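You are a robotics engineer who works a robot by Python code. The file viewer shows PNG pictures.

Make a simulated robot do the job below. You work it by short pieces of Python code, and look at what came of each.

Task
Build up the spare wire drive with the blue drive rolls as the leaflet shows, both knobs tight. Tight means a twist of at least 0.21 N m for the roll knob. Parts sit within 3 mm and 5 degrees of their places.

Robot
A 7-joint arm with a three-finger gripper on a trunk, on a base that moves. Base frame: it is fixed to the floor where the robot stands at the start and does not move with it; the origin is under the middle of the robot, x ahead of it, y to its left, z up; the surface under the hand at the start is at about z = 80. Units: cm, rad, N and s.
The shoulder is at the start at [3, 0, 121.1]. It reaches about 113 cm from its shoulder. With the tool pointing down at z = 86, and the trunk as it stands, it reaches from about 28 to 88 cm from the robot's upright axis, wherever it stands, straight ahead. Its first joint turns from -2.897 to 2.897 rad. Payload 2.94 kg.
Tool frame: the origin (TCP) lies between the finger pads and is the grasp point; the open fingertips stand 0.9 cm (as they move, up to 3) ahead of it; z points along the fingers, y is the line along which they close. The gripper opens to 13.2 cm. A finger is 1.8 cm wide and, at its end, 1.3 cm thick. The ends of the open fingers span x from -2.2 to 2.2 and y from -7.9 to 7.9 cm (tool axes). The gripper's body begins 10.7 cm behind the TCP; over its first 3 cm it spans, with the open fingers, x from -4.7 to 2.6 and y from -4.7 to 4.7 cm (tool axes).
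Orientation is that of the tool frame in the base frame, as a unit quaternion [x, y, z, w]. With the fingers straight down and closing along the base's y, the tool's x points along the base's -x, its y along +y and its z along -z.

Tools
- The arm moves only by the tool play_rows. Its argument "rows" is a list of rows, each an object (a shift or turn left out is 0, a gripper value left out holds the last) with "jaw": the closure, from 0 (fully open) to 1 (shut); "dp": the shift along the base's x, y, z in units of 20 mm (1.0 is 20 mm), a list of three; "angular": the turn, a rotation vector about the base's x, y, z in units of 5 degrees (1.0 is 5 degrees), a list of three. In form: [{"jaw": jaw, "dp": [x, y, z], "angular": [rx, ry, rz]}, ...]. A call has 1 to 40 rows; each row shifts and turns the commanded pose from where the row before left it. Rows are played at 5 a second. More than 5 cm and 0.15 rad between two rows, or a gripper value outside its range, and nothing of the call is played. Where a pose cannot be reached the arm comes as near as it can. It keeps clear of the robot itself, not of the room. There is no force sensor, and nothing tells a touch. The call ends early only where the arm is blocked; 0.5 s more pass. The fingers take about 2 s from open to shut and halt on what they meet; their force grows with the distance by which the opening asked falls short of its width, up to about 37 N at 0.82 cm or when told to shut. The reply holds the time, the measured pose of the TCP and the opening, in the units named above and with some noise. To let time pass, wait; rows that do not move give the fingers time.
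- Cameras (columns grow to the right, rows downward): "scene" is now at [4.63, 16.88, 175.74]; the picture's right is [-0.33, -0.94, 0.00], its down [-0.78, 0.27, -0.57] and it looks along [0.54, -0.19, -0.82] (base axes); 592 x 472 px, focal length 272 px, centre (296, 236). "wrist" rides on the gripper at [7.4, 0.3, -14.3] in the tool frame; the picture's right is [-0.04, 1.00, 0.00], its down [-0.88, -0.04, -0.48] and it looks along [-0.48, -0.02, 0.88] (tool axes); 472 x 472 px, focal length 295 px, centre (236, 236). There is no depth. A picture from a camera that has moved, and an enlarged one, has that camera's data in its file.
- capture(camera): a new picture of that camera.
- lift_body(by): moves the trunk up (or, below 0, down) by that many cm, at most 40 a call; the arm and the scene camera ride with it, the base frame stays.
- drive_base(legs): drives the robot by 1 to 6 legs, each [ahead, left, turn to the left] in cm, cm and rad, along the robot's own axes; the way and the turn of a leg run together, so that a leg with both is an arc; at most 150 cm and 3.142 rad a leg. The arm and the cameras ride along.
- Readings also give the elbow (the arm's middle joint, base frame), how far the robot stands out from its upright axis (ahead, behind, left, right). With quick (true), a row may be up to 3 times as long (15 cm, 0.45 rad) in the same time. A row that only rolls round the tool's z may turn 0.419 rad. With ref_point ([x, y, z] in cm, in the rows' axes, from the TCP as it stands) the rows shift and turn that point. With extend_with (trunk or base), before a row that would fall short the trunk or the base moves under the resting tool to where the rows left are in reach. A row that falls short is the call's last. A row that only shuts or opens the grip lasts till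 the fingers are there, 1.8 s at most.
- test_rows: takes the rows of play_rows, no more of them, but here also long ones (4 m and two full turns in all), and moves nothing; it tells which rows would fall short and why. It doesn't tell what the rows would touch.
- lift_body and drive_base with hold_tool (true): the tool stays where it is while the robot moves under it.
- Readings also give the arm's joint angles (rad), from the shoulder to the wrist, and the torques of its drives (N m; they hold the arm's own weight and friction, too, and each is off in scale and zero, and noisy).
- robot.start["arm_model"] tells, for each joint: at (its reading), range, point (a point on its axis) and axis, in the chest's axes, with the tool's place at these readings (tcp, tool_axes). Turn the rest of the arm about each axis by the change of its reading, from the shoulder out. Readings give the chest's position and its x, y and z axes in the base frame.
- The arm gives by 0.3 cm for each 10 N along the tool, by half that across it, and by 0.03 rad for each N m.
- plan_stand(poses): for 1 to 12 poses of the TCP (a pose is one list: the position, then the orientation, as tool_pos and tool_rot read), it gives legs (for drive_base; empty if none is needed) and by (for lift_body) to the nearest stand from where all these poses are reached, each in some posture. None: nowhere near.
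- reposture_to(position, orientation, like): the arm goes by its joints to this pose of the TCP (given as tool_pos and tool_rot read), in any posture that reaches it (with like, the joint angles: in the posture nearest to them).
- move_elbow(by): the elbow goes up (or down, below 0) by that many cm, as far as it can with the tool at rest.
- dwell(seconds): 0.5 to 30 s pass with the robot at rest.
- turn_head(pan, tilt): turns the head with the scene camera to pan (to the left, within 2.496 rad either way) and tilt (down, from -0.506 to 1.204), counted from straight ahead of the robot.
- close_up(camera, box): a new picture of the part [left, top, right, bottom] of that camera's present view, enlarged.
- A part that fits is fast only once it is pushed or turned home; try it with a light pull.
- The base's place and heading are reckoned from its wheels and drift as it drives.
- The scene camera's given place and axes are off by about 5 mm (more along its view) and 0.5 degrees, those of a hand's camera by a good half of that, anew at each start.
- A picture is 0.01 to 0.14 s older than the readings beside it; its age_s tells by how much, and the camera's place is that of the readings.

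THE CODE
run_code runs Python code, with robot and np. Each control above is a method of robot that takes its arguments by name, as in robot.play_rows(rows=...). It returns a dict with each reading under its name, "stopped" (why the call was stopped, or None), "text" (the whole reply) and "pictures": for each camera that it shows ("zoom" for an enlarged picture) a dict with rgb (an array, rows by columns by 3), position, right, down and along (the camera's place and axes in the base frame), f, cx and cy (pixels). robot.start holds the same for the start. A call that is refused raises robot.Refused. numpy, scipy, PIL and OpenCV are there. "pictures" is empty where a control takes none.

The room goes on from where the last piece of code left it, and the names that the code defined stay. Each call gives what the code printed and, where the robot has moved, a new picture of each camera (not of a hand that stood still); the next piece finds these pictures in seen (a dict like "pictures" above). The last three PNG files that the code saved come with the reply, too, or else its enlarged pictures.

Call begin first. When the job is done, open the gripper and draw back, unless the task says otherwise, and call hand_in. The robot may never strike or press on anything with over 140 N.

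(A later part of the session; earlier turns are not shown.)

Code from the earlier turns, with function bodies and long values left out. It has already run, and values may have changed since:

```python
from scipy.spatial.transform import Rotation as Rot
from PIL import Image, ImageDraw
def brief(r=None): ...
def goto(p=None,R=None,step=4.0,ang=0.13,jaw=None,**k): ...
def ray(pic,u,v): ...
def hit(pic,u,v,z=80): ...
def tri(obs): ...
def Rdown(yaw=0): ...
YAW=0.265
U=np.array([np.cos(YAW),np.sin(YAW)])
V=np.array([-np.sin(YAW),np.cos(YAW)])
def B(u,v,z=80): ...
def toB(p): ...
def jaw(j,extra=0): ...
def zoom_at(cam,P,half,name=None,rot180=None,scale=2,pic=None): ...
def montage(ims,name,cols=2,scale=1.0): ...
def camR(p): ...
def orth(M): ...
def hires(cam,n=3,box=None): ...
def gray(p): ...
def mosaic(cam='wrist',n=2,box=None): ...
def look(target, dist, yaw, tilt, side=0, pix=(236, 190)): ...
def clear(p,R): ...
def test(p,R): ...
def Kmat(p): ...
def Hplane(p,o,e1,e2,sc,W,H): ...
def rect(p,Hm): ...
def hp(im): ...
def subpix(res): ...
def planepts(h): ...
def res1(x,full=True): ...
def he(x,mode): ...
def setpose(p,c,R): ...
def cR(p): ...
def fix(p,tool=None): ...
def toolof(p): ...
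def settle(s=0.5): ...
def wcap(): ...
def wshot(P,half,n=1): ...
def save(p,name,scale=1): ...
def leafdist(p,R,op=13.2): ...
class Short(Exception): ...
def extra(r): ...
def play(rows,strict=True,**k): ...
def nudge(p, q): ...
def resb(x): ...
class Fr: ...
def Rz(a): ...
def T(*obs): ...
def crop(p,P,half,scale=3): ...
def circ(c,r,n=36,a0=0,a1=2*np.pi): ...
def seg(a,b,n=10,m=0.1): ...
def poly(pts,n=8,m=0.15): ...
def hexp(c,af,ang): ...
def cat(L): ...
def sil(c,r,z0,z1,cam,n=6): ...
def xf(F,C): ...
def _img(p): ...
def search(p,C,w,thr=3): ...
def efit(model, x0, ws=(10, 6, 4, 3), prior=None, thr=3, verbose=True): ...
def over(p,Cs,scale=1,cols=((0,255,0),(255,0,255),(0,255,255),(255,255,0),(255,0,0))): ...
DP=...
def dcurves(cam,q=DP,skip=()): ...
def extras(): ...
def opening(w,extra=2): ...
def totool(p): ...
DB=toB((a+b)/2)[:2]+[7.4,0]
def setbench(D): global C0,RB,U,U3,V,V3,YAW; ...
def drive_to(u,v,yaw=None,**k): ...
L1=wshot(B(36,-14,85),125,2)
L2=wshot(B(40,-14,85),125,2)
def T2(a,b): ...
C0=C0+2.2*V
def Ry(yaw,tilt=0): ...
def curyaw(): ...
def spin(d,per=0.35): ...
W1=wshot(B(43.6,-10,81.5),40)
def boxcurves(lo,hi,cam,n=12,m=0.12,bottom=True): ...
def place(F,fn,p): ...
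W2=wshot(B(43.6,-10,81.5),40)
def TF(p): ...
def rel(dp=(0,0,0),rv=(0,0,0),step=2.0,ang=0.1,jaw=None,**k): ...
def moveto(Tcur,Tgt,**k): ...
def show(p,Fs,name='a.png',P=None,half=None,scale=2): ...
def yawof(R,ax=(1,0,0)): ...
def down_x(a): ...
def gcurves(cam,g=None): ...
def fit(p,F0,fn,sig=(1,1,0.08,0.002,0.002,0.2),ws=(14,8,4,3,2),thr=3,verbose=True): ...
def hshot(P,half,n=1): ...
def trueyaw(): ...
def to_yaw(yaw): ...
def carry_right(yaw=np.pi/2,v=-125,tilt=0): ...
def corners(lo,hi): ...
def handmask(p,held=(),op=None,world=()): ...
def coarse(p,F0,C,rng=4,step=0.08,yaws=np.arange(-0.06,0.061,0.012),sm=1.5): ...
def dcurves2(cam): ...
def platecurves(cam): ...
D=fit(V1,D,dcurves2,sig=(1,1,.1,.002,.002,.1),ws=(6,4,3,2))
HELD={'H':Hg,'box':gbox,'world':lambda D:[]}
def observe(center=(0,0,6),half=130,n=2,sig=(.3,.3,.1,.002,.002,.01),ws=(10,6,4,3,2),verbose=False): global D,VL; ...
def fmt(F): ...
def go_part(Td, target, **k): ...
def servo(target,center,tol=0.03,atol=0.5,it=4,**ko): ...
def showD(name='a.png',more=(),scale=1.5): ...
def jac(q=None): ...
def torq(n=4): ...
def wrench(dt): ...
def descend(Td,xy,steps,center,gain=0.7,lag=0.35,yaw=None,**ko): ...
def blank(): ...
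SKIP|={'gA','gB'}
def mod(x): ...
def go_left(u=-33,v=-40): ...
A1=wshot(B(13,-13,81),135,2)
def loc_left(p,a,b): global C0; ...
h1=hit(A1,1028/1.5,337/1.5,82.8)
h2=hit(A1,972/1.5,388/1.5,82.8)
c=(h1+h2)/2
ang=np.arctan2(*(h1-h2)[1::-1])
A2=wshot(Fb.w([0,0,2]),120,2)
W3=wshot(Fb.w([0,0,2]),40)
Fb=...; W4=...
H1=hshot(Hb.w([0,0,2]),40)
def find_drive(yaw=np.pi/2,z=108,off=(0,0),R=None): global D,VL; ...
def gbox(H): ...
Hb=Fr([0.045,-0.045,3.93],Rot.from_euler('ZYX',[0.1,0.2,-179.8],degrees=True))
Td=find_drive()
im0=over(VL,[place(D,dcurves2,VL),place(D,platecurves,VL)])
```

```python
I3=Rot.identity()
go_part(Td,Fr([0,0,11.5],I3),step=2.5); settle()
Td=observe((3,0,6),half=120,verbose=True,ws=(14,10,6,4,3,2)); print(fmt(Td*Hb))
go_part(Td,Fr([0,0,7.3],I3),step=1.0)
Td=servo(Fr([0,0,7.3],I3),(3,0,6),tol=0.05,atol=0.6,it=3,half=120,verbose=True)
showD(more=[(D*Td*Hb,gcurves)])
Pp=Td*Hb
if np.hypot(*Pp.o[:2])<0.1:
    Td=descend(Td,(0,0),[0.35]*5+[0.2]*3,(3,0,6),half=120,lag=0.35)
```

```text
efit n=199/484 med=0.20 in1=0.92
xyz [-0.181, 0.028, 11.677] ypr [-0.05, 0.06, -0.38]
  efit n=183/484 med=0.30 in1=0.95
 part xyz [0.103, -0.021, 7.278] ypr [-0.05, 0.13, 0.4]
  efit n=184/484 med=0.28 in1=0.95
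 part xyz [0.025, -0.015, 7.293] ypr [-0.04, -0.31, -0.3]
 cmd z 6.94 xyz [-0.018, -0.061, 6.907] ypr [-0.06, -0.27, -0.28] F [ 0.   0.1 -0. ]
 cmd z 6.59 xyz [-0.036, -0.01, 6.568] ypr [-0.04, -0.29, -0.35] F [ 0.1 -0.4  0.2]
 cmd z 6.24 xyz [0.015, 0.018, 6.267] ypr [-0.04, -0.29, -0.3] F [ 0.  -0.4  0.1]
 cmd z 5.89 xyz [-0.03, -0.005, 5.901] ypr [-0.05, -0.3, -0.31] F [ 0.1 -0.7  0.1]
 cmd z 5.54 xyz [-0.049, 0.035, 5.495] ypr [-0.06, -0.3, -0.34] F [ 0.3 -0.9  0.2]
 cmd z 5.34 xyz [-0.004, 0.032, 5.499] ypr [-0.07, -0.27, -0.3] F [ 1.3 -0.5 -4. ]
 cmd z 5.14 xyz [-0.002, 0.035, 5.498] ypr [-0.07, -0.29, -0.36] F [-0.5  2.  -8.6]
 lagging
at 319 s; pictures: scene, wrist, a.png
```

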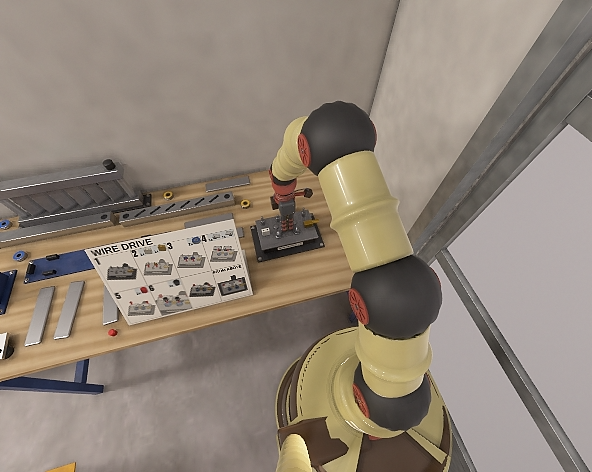

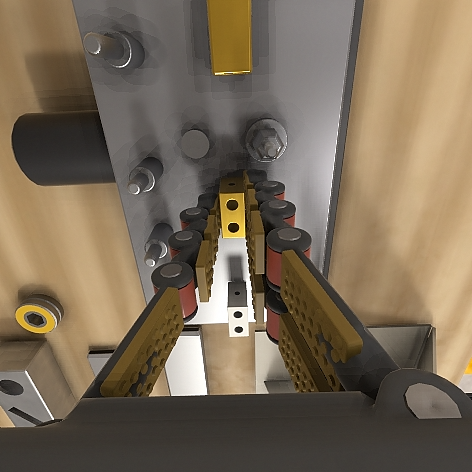

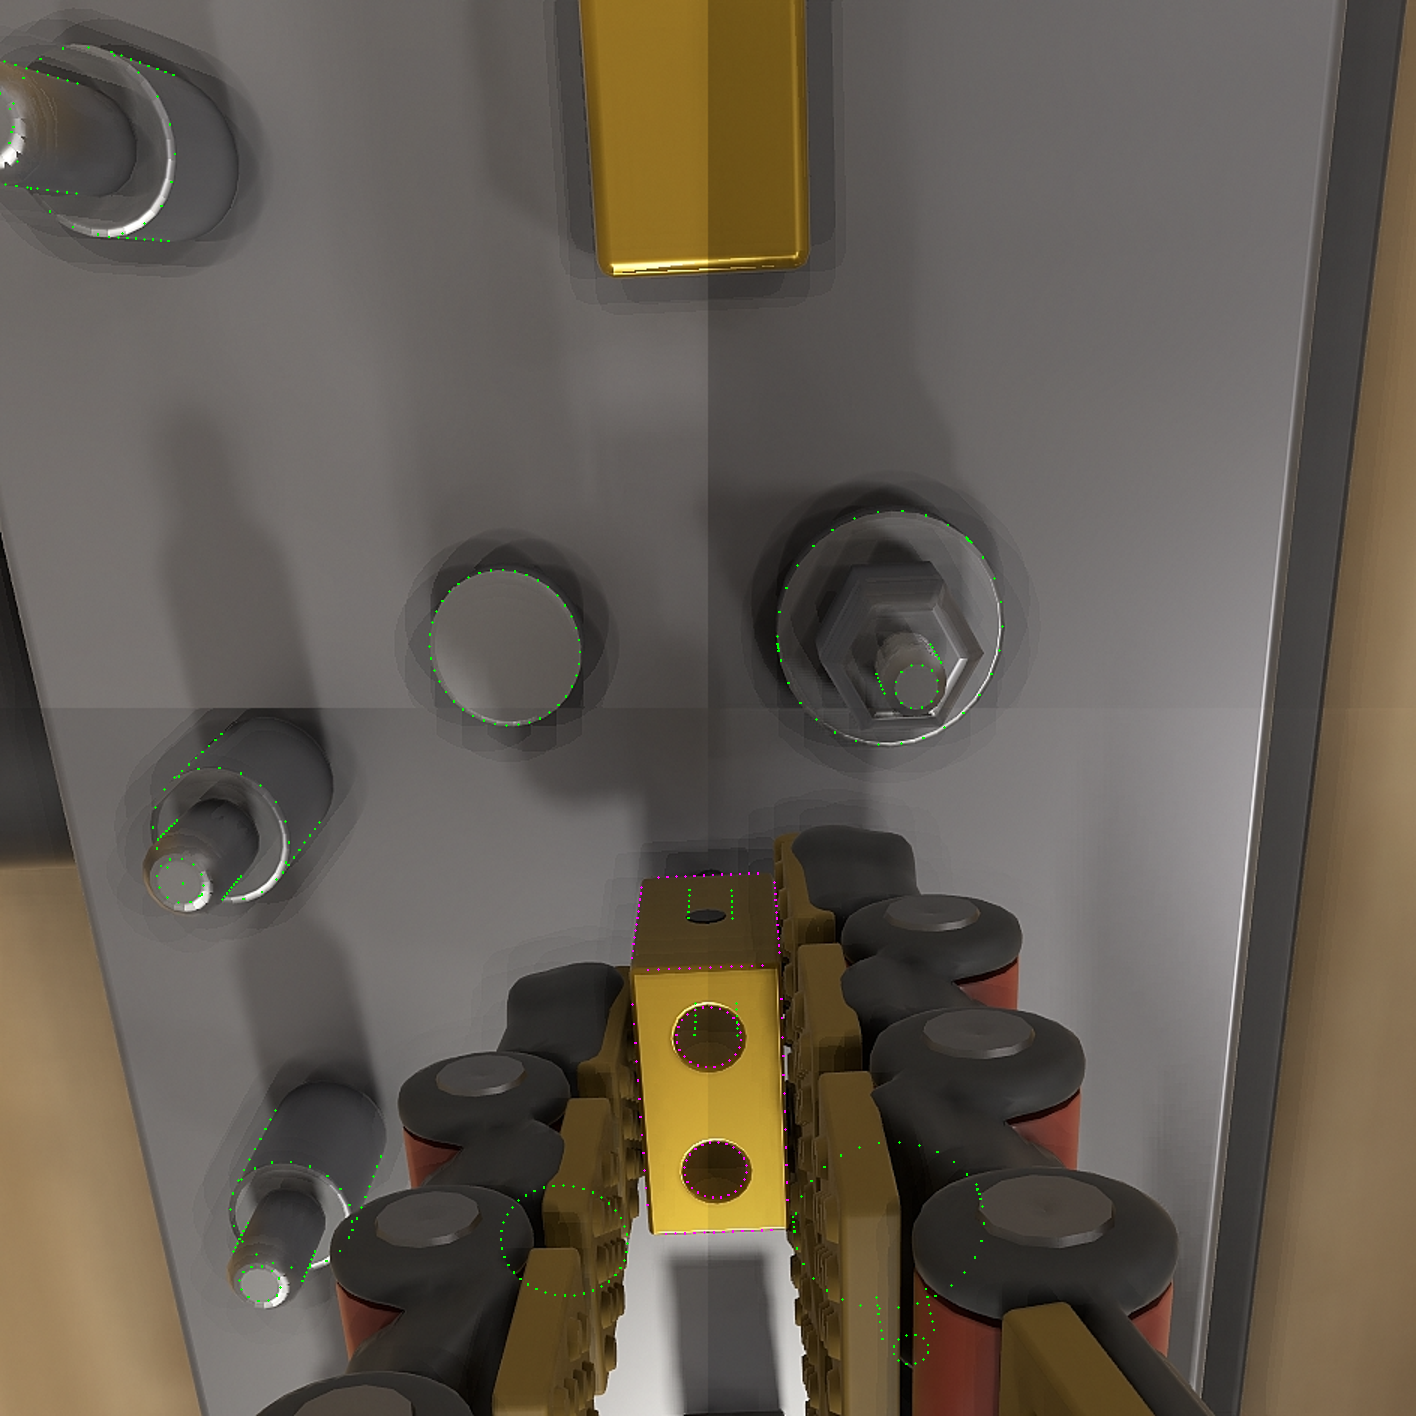

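```python
rel([0,0,0.3],step=0.3); opening(2.3,2); rel([0,0,3],step=1); rel([0,0,9],step=3); HELD['H']=None
SKIP|={'gC','gD'}
settle(); zA=wshot(D.w([-3,0,7]),90); 
goto(B(27,-119,118),Ry(np.pi/2)); to_yaw(0.0); opening(13.2)
go_left(-31,-42)
goto(B(32,-24,118),Ry(0)); settle()
A3=wshot(B(38,-16,81),110,2); montage([zA,Image.fromarray(A3['rgb'])],'a.png',2)
```

```text
base [12.52, -14.46, 0.281] [-29.79 -41.33   0.  ] None []
at 339 s; pictures: scene, wrist, a.png
```

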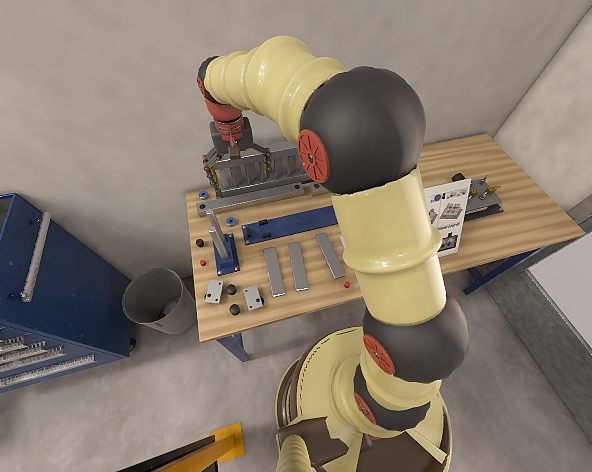

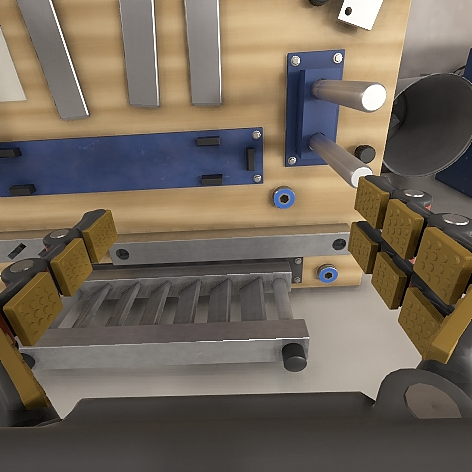

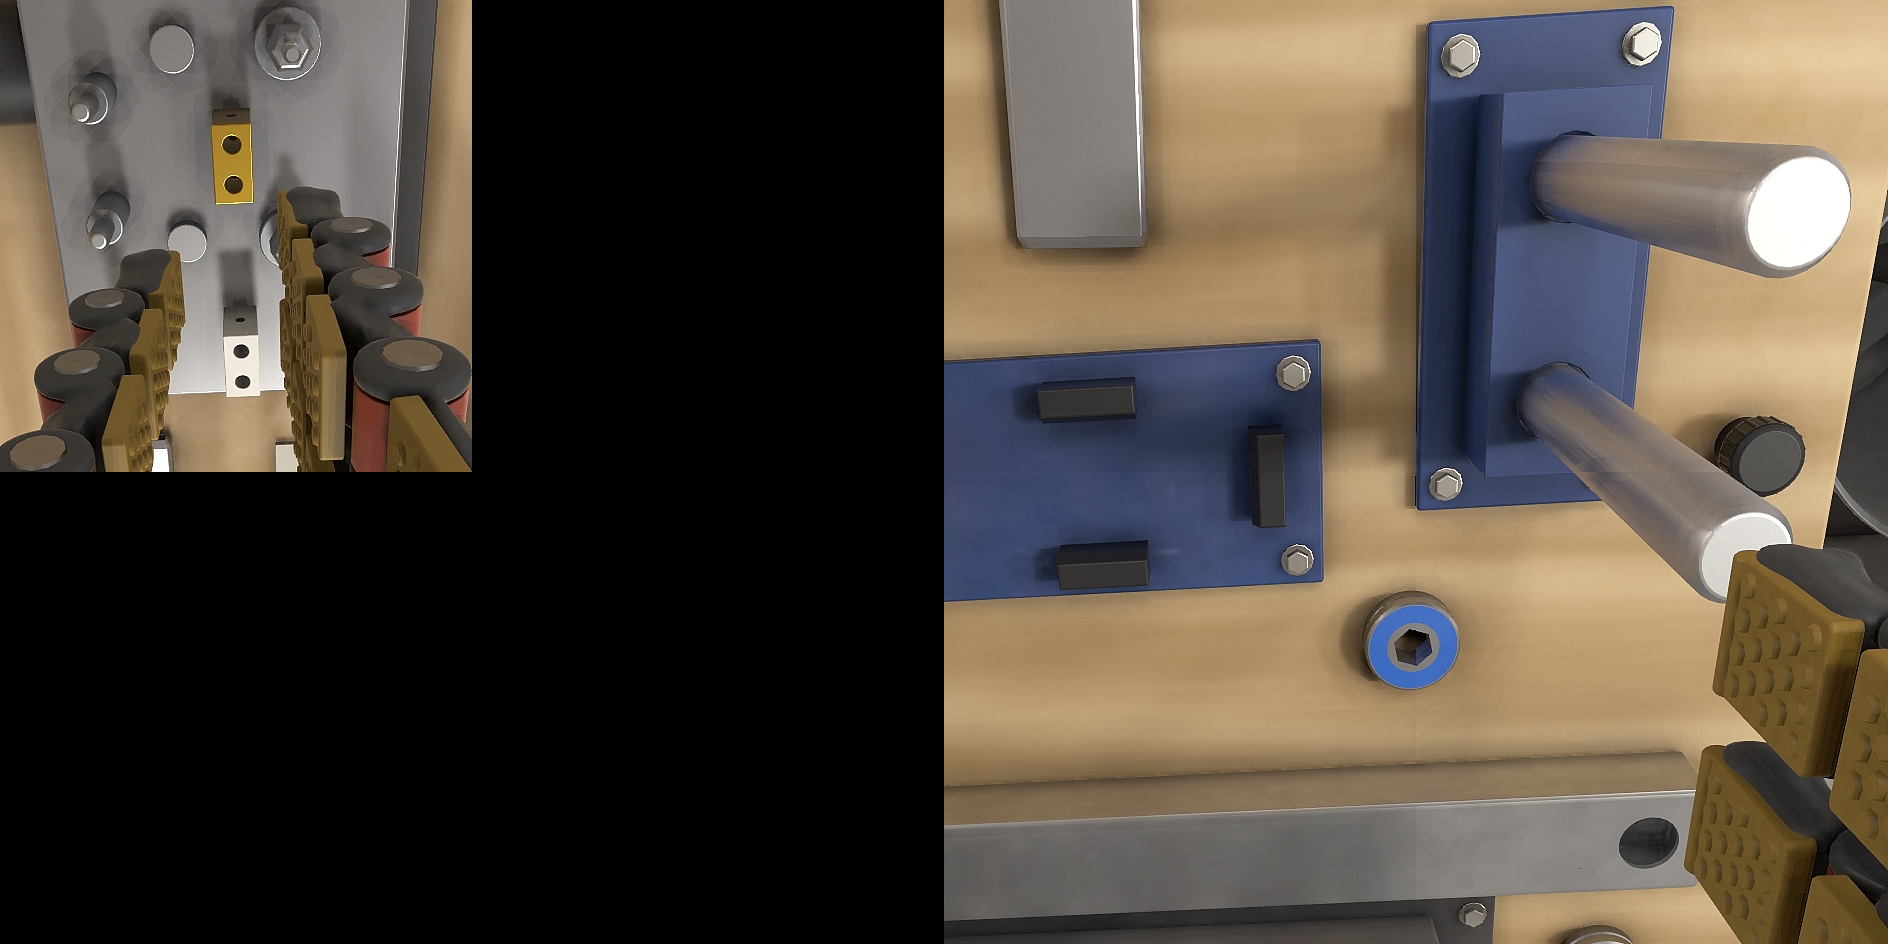

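```python
loc_left(A3,(1462-944,55),(1644-944,43))
RP=dict(R=1.8,rb=1.68,ri=0.98,af=1.45,H=1.6)
def rcurves(cam,g=None,side=True):
    g=g or RP; H=g['H']
    L=[circ([0,0,H],g['rb'],60),circ([0,0,H],g['ri'],40),poly(hexp([0,0,H],g['af'],0),8,0.15)]
    if side:
        a=np.arctan2(cam[1],cam[0]); L.append(circ([0,0,0.06],g['R']-0.03,20,a-1.2,a+1.2)); L.append(sil([0,0],g['R'],0.15,H-0.15,cam,6))
    return cat(L)
def cands(p,c,fn,zs=0):
    best=None
    for a in np.radians(np.arange(0,60,4)):
        F=Fr(c,Rz(a)); m=search(p,xf(F,poly(hexp([0,0,RP['H']],RP['af'],0),8,0.15)),1.5); s=m[2].sum()
        if best is None or s>best[0]: best=(s,F)
    return best[1]
# old-frame views for dimensions
cs=[tri([(L1,648/1.5,869/1.5),(L2,707/1.5,813/1.5)])[0]]; print(cs)
pics=[L1,L2,W1]
W1b=crop(W2,cs[0],1,1)
F0=cands(L2,[cs[0][0],cs[0][1],cs[0][2]-1.6],rcurves); print(F0)
pics=[L1,L2]; cams=[F0.l(p['position']) for p in pics]
def mod(x):
    F=Fr([x[0],x[1],x[2]],Rz(x[3])); g=dict(zip(RP.keys(),x[4:9])); out=[]
    for i,p in enumerate(pics):
        q=nudge(p,x[9+6*i:15+6*i]); out.append((q,xf(F,rcurves(cams[i],g))))
    return out
for p in pics:_img(p)
x=efit(mod,np.r_[F0.o,yawof(F0.R),list(RP.values()),np.zeros(12)],ws=(4,3,2,2),prior=lambda x:x[9:]/np.tile([.001]*3+[.05]*3,2)*0.3)
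print(x[:4],dict(zip(RP.keys(),np.round(x[4:9],3).tolist())))
M=mod(x); montage([over(crop(q,C[0].mean(0),60,7),[C]) for (q,C) in M],'a.png',2)
# wall: floor junction, in the frame of that time
oC0=np.array([30.95,33.11])+2.2*np.array([-np.sin(.2815),np.cos(.2815)]); oU=np.array([np.cos(.2815),np.sin(.2815)])
for uv in[(1230,740),(1410,733)]: print('wall u',(hit(L2,uv[0]/1.5,uv[1]/1.5,0)[:2]-oC0)@oU)
```

```text
left offset [0.74 1.53] 6.1913142442818785
[array([77.82, 30.73, 81.77])]
Fr([77.824, 30.732, 80.17], zyx deg [32.0, 0.0, 0.0])
  efit n=299/360 med=0.15 in1=0.96
[77.83 30.75 80.6   0.49] {'R': 1.887, 'rb': 1.868, 'ri': 0.761, 'af': 1.469, 'H': 1.184}
wall u 66.86669503665784
wall u 66.93714746663545
at 339 s; pictures: a.png
```

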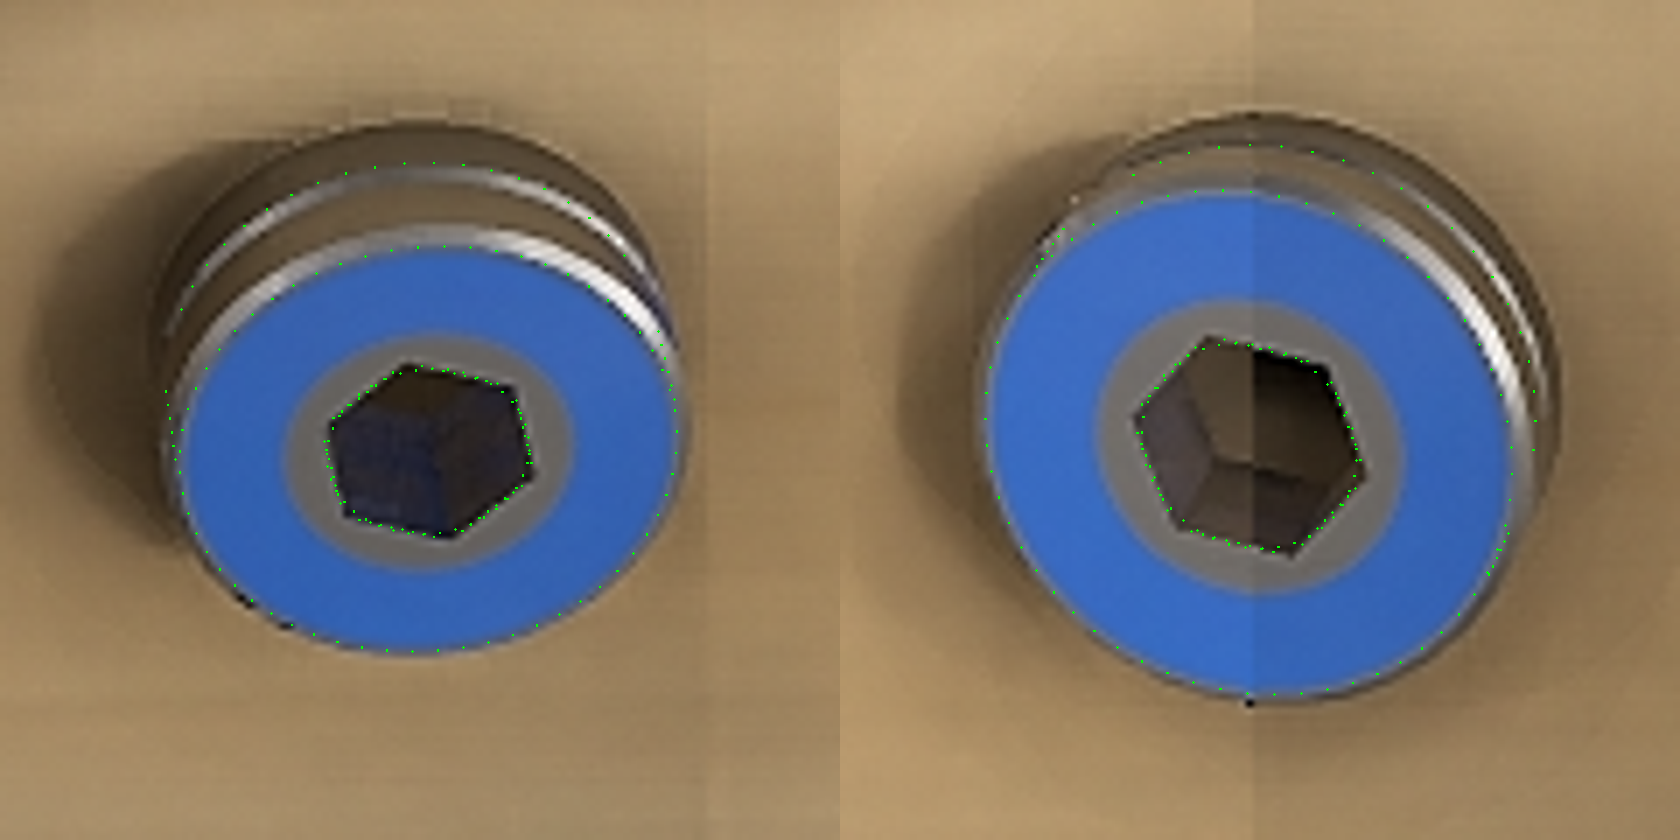

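```python
x=efit(mod,np.r_[x[:2],80.1,x[3],2.0,1.87,1.11,1.48,1.68,x[9:]],ws=(2,2),prior=lambda x:x[9:]/np.tile([.001]*3+[.05]*3,2)*0.3)
print(x[:4],dict(zip(RP.keys(),np.round(x[4:9],3).tolist())))
RP.update(R=2.0,rb=1.87,ri=1.11,af=1.48,H=1.7)
c=hit(A3,1412-944,648,81.78); print(toB(c))
Fr1=fit(A3,Fr([c[0],c[1],80.08],Rz(YAW+0.21)),rcurves,ws=(4,3,2)); print(Fr1,yawof(Fr1.R)-YAW)
# roll frame: x axis at 42+180 deg = tool x; its y axis lies along a hex corner
def rollgrip(F,want):
    a=yawof(F.R)+np.pi/2; k=np.round((want+YAW-a)/(np.pi/3)); return a+k*np.pi/3
ya=rollgrip(Fr1,np.radians(42)); print(np.degrees(ya-YAW))
opening(5.4)
goto(Fr1.w([0,0,32]),Rdown(ya)); goto(Fr1.w([0,0,17]),Rdown(ya),step=3); settle()
R1=wshot(Fr1.w([0,0,1.5]),45); Fr1=fit(R1,Fr1,rcurves,ws=(14,8,4,3,2)); print(Fr1); show(R1,[(Fr1,rcurves)])
```

```text
efit n=307/360 med=0.08 in1=1.00
[77.82 30.76 80.21  0.49] {'R': 2.001, 'rb': 1.868, 'ri': 1.086, 'af': 1.468, 'H': 1.599}
[ 44.4  -17.58  81.78]
  efit n=149/180 med=0.18 in1=1.00
Fr([76.196, 32.584, 79.901], zyx deg [29.86, 0.03, 0.01]) 0.21082593186258203
42.079436107638614
  efit n=127/180 med=0.48 in1=0.69
Fr([76.185, 32.679, 79.865], zyx deg [30.11, 0.02, -0.04])
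at 346 s; pictures: scene, wrist, a.png
```

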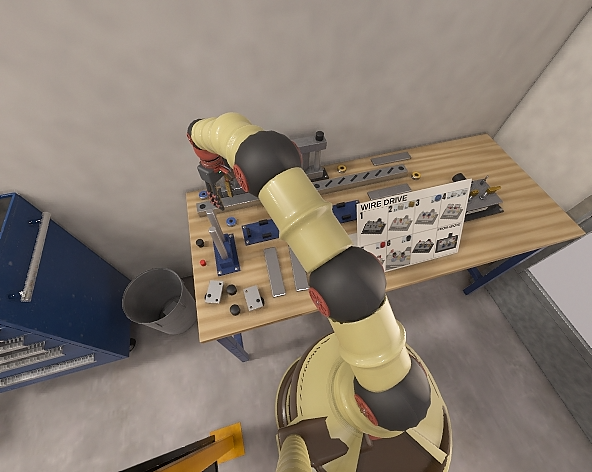

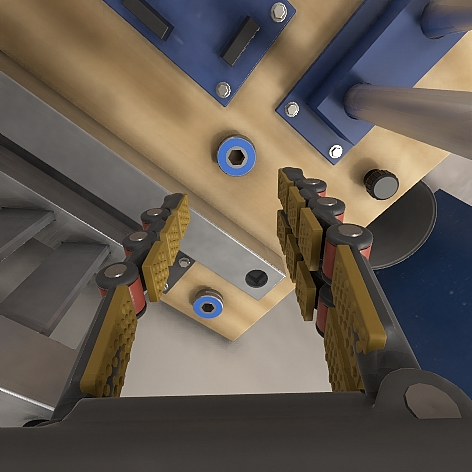

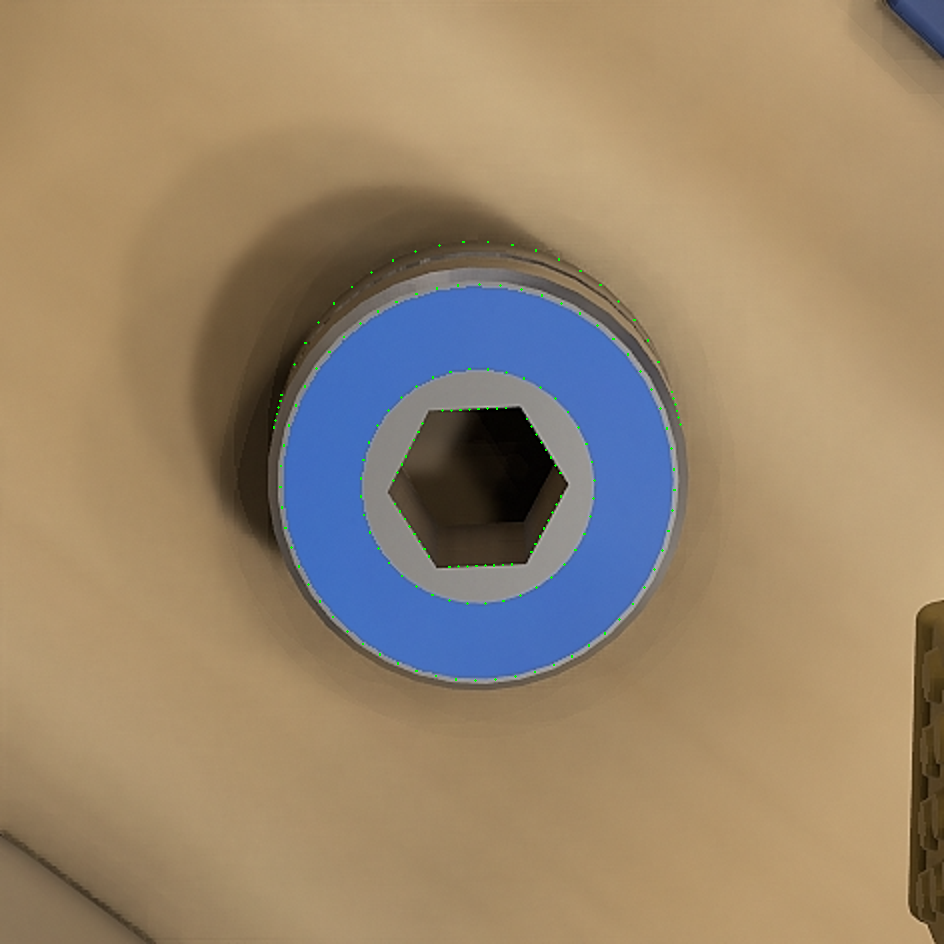

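```python
ya=rollgrip(Fr1,np.radians(42))
moveto(TF(R1),Fr(Fr1.w([0,0,7]),Rdown(ya)),step=2); settle()
R2=wshot(Fr1.w([0,0,1.5]),45); RP['H']=1.6
Fr1=Fr(Fr1.o+[0,0,0.1],Rz(yawof(Fr1.R)))
F2=fit(R2,Fr1,rcurves,ws=(20,14,8,4,3,2)); print(F2)
pics=[R1,R2,A3]; cams=[F2.l(p['position']) for p in pics]
def mod(x):
    F=Fr([x[0],x[1],x[2]],Rz(x[3])); g=dict(RP); g.update(zip(['rb','ri','af'],x[4:7])); out=[]
    for i,p in enumerate(pics):
        q=nudge(p,x[7+6*i:13+6*i]); out.append((q,xf(F,rcurves(cams[i],g,False))))
    return out
x=efit(mod,np.r_[F2.o,yawof(F2.R),1.86,1.1,1.48,np.zeros(18)],ws=(8,6,4,3,2,2),prior=lambda x:x[7:]/np.tile([.001]*3+[.05]*3,3)*0.3)
print(np.round(x[:7],3).tolist(),x[7:].reshape(3,6)*[1000,1000,1000,1,1,1])
M=mod(x); montage([over(q,[C],2) for (q,C) in M[:2]],'a.png',2)
```

```text
efit n=130/180 med=0.43 in1=0.82
Fr([76.186, 32.728, 79.811], zyx deg [28.4, 0.1, -0.13])
  efit n=400/444 med=0.08 in1=0.98
[76.137, 32.611, 80.173, 0.525, 1.881, 1.091, 1.475] [[ 0.01  0.08  0.01 -0.01 -0.01 -0.07]
 [ 0.44 -0.41 -0.06  0.02 -0.02  0.04]
 [ 0.86 -0.13  0.21 -0.01  0.03  0.03]]
at 348 s; pictures: scene, wrist, a.png
```

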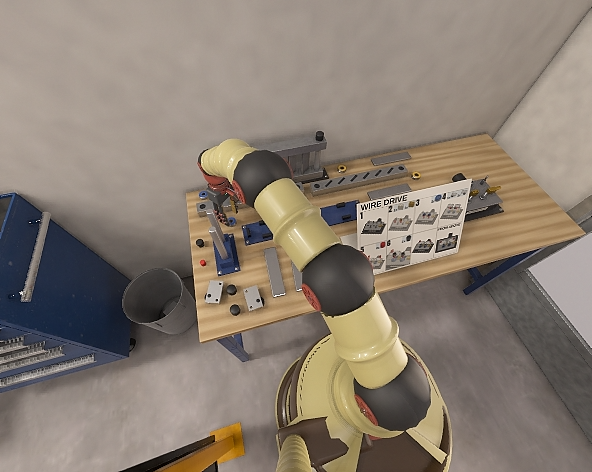

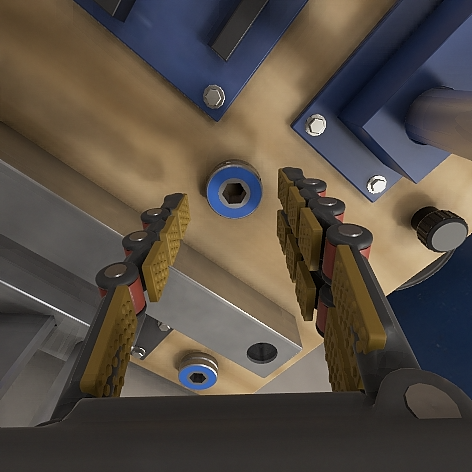

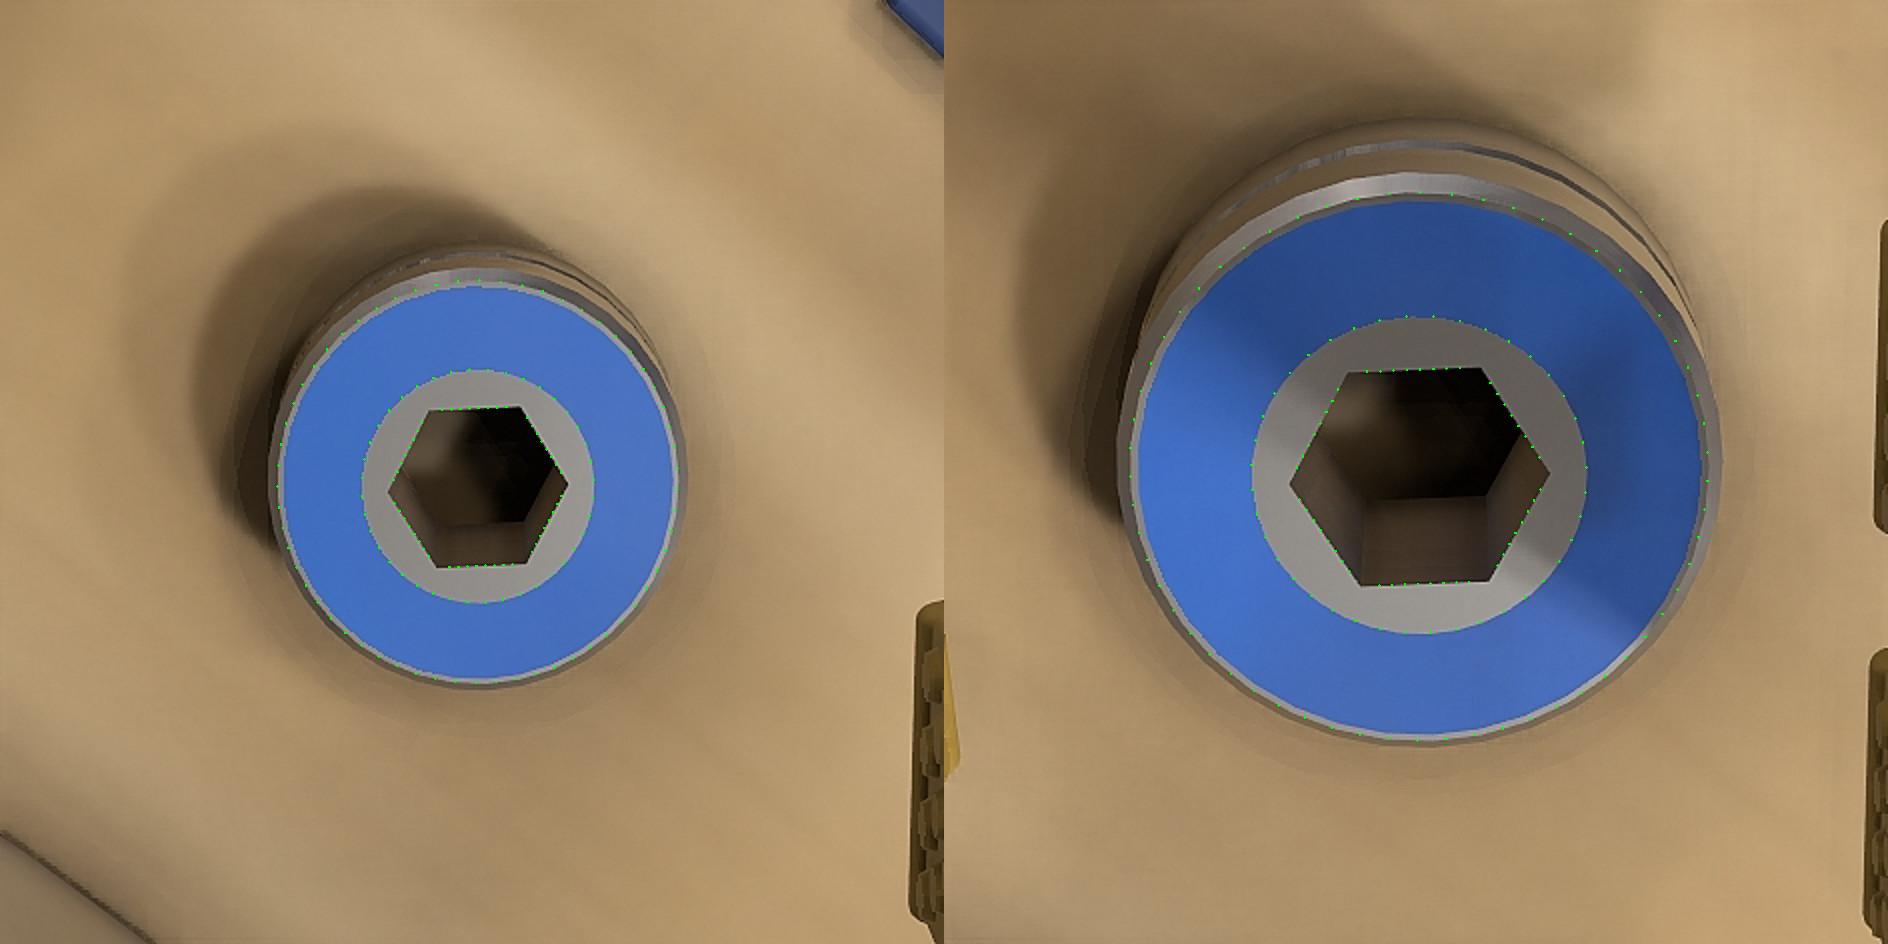

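```python
q=M[1][0]; F=Fr(x[:3],Rz(x[3]))
top=hit(q,(1427-944)/2,583/2,x[2]+1.6); o,d=ray(q,(1427-944)/2,497/2); n=Rdown(ya).apply([1,0,0])
P=o+d*((top-o)@n)/(d@n); print('bore depth',top[2]-P[2])
```

```text
bore depth 1.590833942788393
at 348 s; pictures: none, as the robot has not moved
```

```python
RP.update(rb=1.885,ri=1.094,af=1.479,H=1.6,rbl=1.845)
def rcurves(cam,g=None,side=False):
    g=g or RP; H=g['H']
    L=[circ([0,0,H],g['ri'],60),poly(hexp([0,0,H],g['af'],0),10,0.12)]
    if side: L.append(circ([0,0,H],g['rbl'],60))
    return cat(L)
def rc2(cam): return rcurves(cam,None,True)
Fr1=fit(R2,Fr(x[:3],Rz(x[3])),rcurves,ws=(8,4,3,2)); print(Fr1)
def grip_roll(F,Tc,Rt,zt=3.3):
    moveto(Tc,Fr(F.w([0,0,zt]),Rt),step=1.0); settle()
    for i in range(3):
        p=wshot(F.w([0,0,1.5]),45); F=fit(p,Fr(F.o,Rz(yawof(F.R))),rcurves,ws=(20,14,8,4,3,2)); H=TF(p).inv()*F; print(F,H)
        e=F.w([0,0,zt])-TF(p).o
        if np.hypot(*e[:2])<0.08 and abs(e[2])<0.12 or i==2: break
        moveto(TF(p),Fr(F.w([0,0,zt]),Rt),step=1.0); settle()
    return F,H,p
ya=rollgrip(Fr1,np.radians(42))
Fr1,Hr,R3=grip_roll(Fr1,TF(R2),Rdown(ya))
opening(4.6,1); opening(4.2,1); r=jaw(1.0,2); brief()
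rel([0,0,3],step=1.0); rel([0,0,6],step=2); settle()
H1=hshot(Hr.w([0,0,1.5]),45); Hr1=fit(H1,Hr,rcurves,sig=(.2,.2,.1,.02,.02,.1),ws=(24,14,8,4,3,2)); print(Hr1); show(H1,[(Hr1,rc2)])
```

```text
efit n=114/120 med=0.07 in1=1.00
Fr([76.128, 32.649, 80.08], zyx deg [30.12, 0.02, -0.0])
  efit n=110/120 med=0.09 in1=1.00
Fr([76.151, 32.602, 80.091], zyx deg [30.15, -0.02, 0.03]) Fr([0.031, -0.148, 3.342], zyx deg [-150.12, 0.04, 179.97])
  efit n=109/120 med=0.09 in1=1.00
Fr([76.198, 32.631, 80.111], zyx deg [30.05, -0.0, 0.01]) Fr([0.007, 0.019, 3.43], zyx deg [-150.08, 0.04, 179.96])
  efit n=108/120 med=0.09 in1=1.00
Fr([76.188, 32.691, 80.1], zyx deg [30.17, -0.0, 0.01]) Fr([0.019, -0.002, 3.22], zyx deg [-150.12, 0.02, 179.92])
t 355.8 pos [76.32, 32.71, 83.21] q [-0.499, 0.866, -0.003, -0.003] open 3.92 stopped None
  efit n=107/120 med=0.11 in1=1.00
Fr([-0.073, -0.009, 3.155], zyx deg [-149.89, 0.41, -179.71])
at 358 s; pictures: scene, wrist, a.png
```

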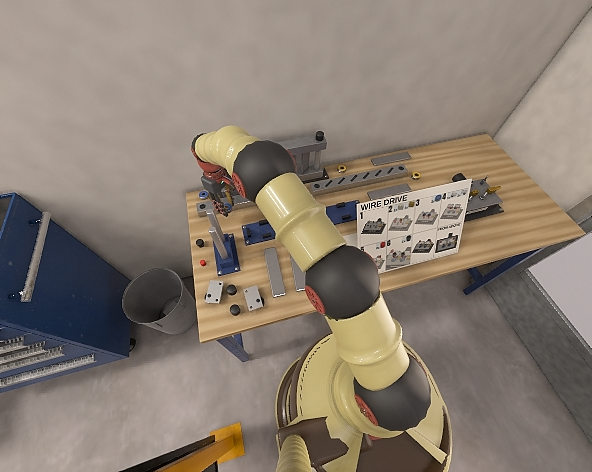

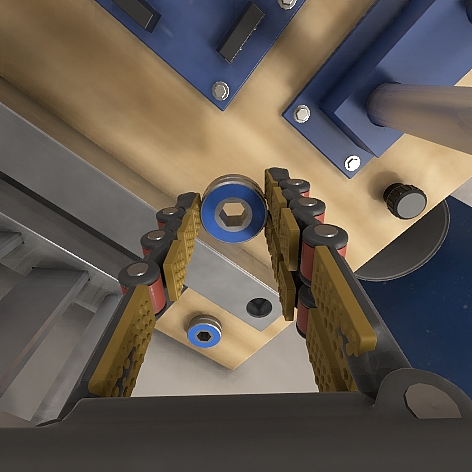

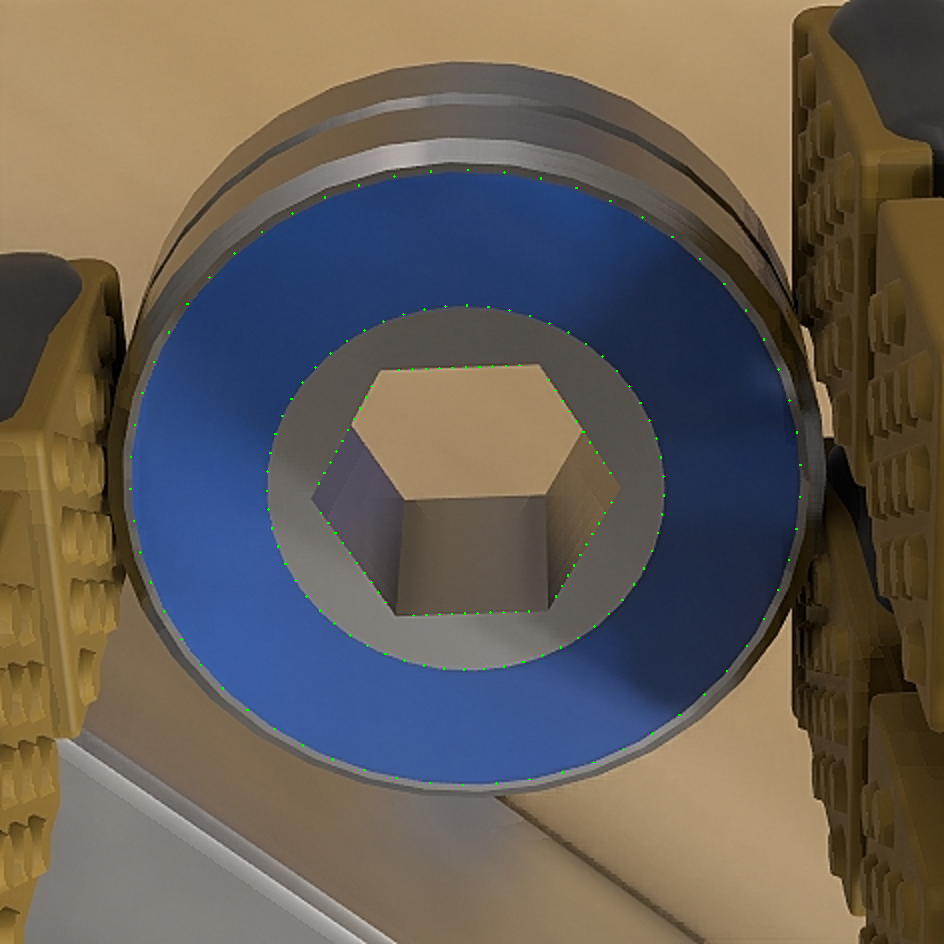

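```python
def rbox(H): return H.w(np.vstack([circ([0,0,0],2.08,24)[0],circ([0,0,1.65],2.08,24)[0]]))
Hr=Fr([-0.06,-0.009,3.17],Rot.from_euler('ZYX',[90.1,0,180],degrees=True)*Rot.identity()); print((Hr.R.inv()*Hr1.R).as_euler('ZYX',degrees=True))
HELD.update(H=Hr,box=rbox)
rel([0,0,24],step=3)
carry_right()
Td=find_drive(off=(0,1))
# target: hex corner along the drive's Y, hand's camera to the right
for a in (90,-90): print(a,(Fr([0,0,0],Rz(np.radians(a)))*Hr.inv()).R.apply([1,0,0]))
over(VL,[place(D,dcurves2,VL),place(D,platecurves,VL)]).save('b.png')
```

```text
[-120.01   -0.41    0.29]
[-0.117, -0.216, 0.414, 1.913, 0.002, 1.038, -1.487]
base [36.0, -96.08, 0.314] [ -33.1  -127.75    0.  ] None []
  coarse [ 0.48  0.64 -0.96  0.01]
  efit n=308/460 med=0.16 in1=0.94
Fr([91.561, -69.965, 79.945], zyx deg [-71.47, -0.02, -0.1])
90 [-1. -0.  0.]
-90 [1. 0. 0.]
at 372 s; pictures: scene, wrist, b.png
```

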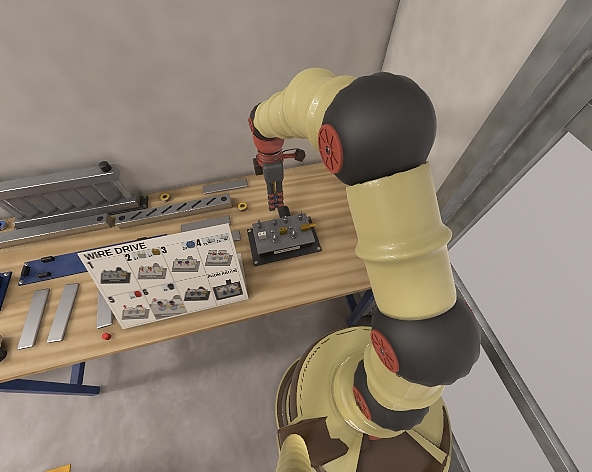

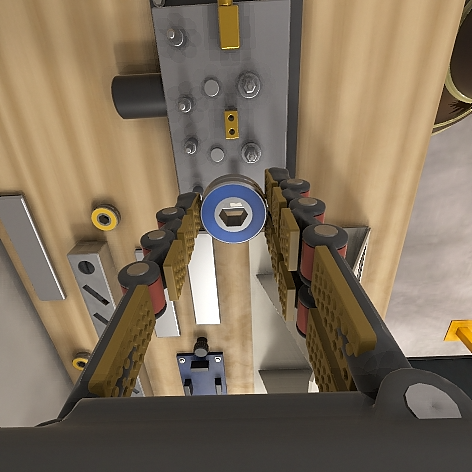

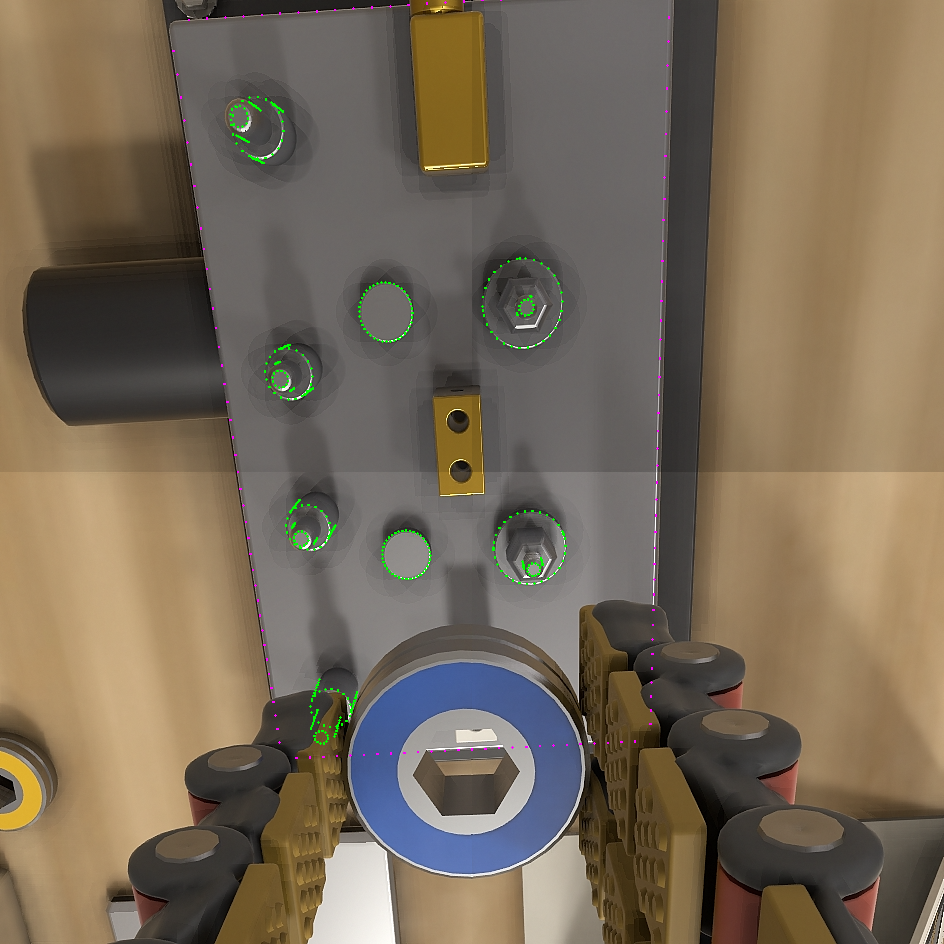

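```python
RT=Rz(-np.pi/2); ys=DP['ys']
def guides_world(D): return [D.w(corners([x-1.5,-.8,5.5],[x+1.5,.8,8.35])) for x in(0,-8)]
HELD['world']=guides_world
go_part(Td,Fr([-3.6,ys,13],RT),step=2.5); settle()
Td=observe((0,1,6),half=135,verbose=True,ws=(14,10,6,4,3,2)); print(fmt(Td*Hr))
go_part(Td,Fr([-3.6,ys,9.4],RT),step=1.0); settle(); Td=observe((0,1,6),half=135,verbose=True); print(fmt(Td*Hr))
assert np.hypot(*((Td*Hr).o[:2]-[-3.6,ys]))<0.3
go_part(Td,Fr([-3.6,ys,7.9],RT),step=0.5)
Td=servo(Fr([-3.6,ys,7.9],RT),(0,1,6),tol=0.05,atol=0.7,it=2,half=135,verbose=True)
showD(more=[(D*Td*Hr,rc2)])
```

```text
efit n=240/460 med=0.21 in1=0.93
xyz [-3.45, -2.024, 13.041] ypr [-90.28, -0.26, -0.06]
  efit n=189/460 med=0.20 in1=0.94
xyz [-3.547, -1.958, 9.385] ypr [-89.78, 0.2, 0.11]
  efit n=182/460 med=0.20 in1=0.92
 part xyz [-3.623, -2.129, 7.909] ypr [-89.77, 0.17, 0.12]
  efit n=177/460 med=0.17 in1=0.90
 part xyz [-3.614, -2.062, 7.894] ypr [-90.27, 0.13, 0.16]
at 379 s; pictures: scene, wrist, a.png
```

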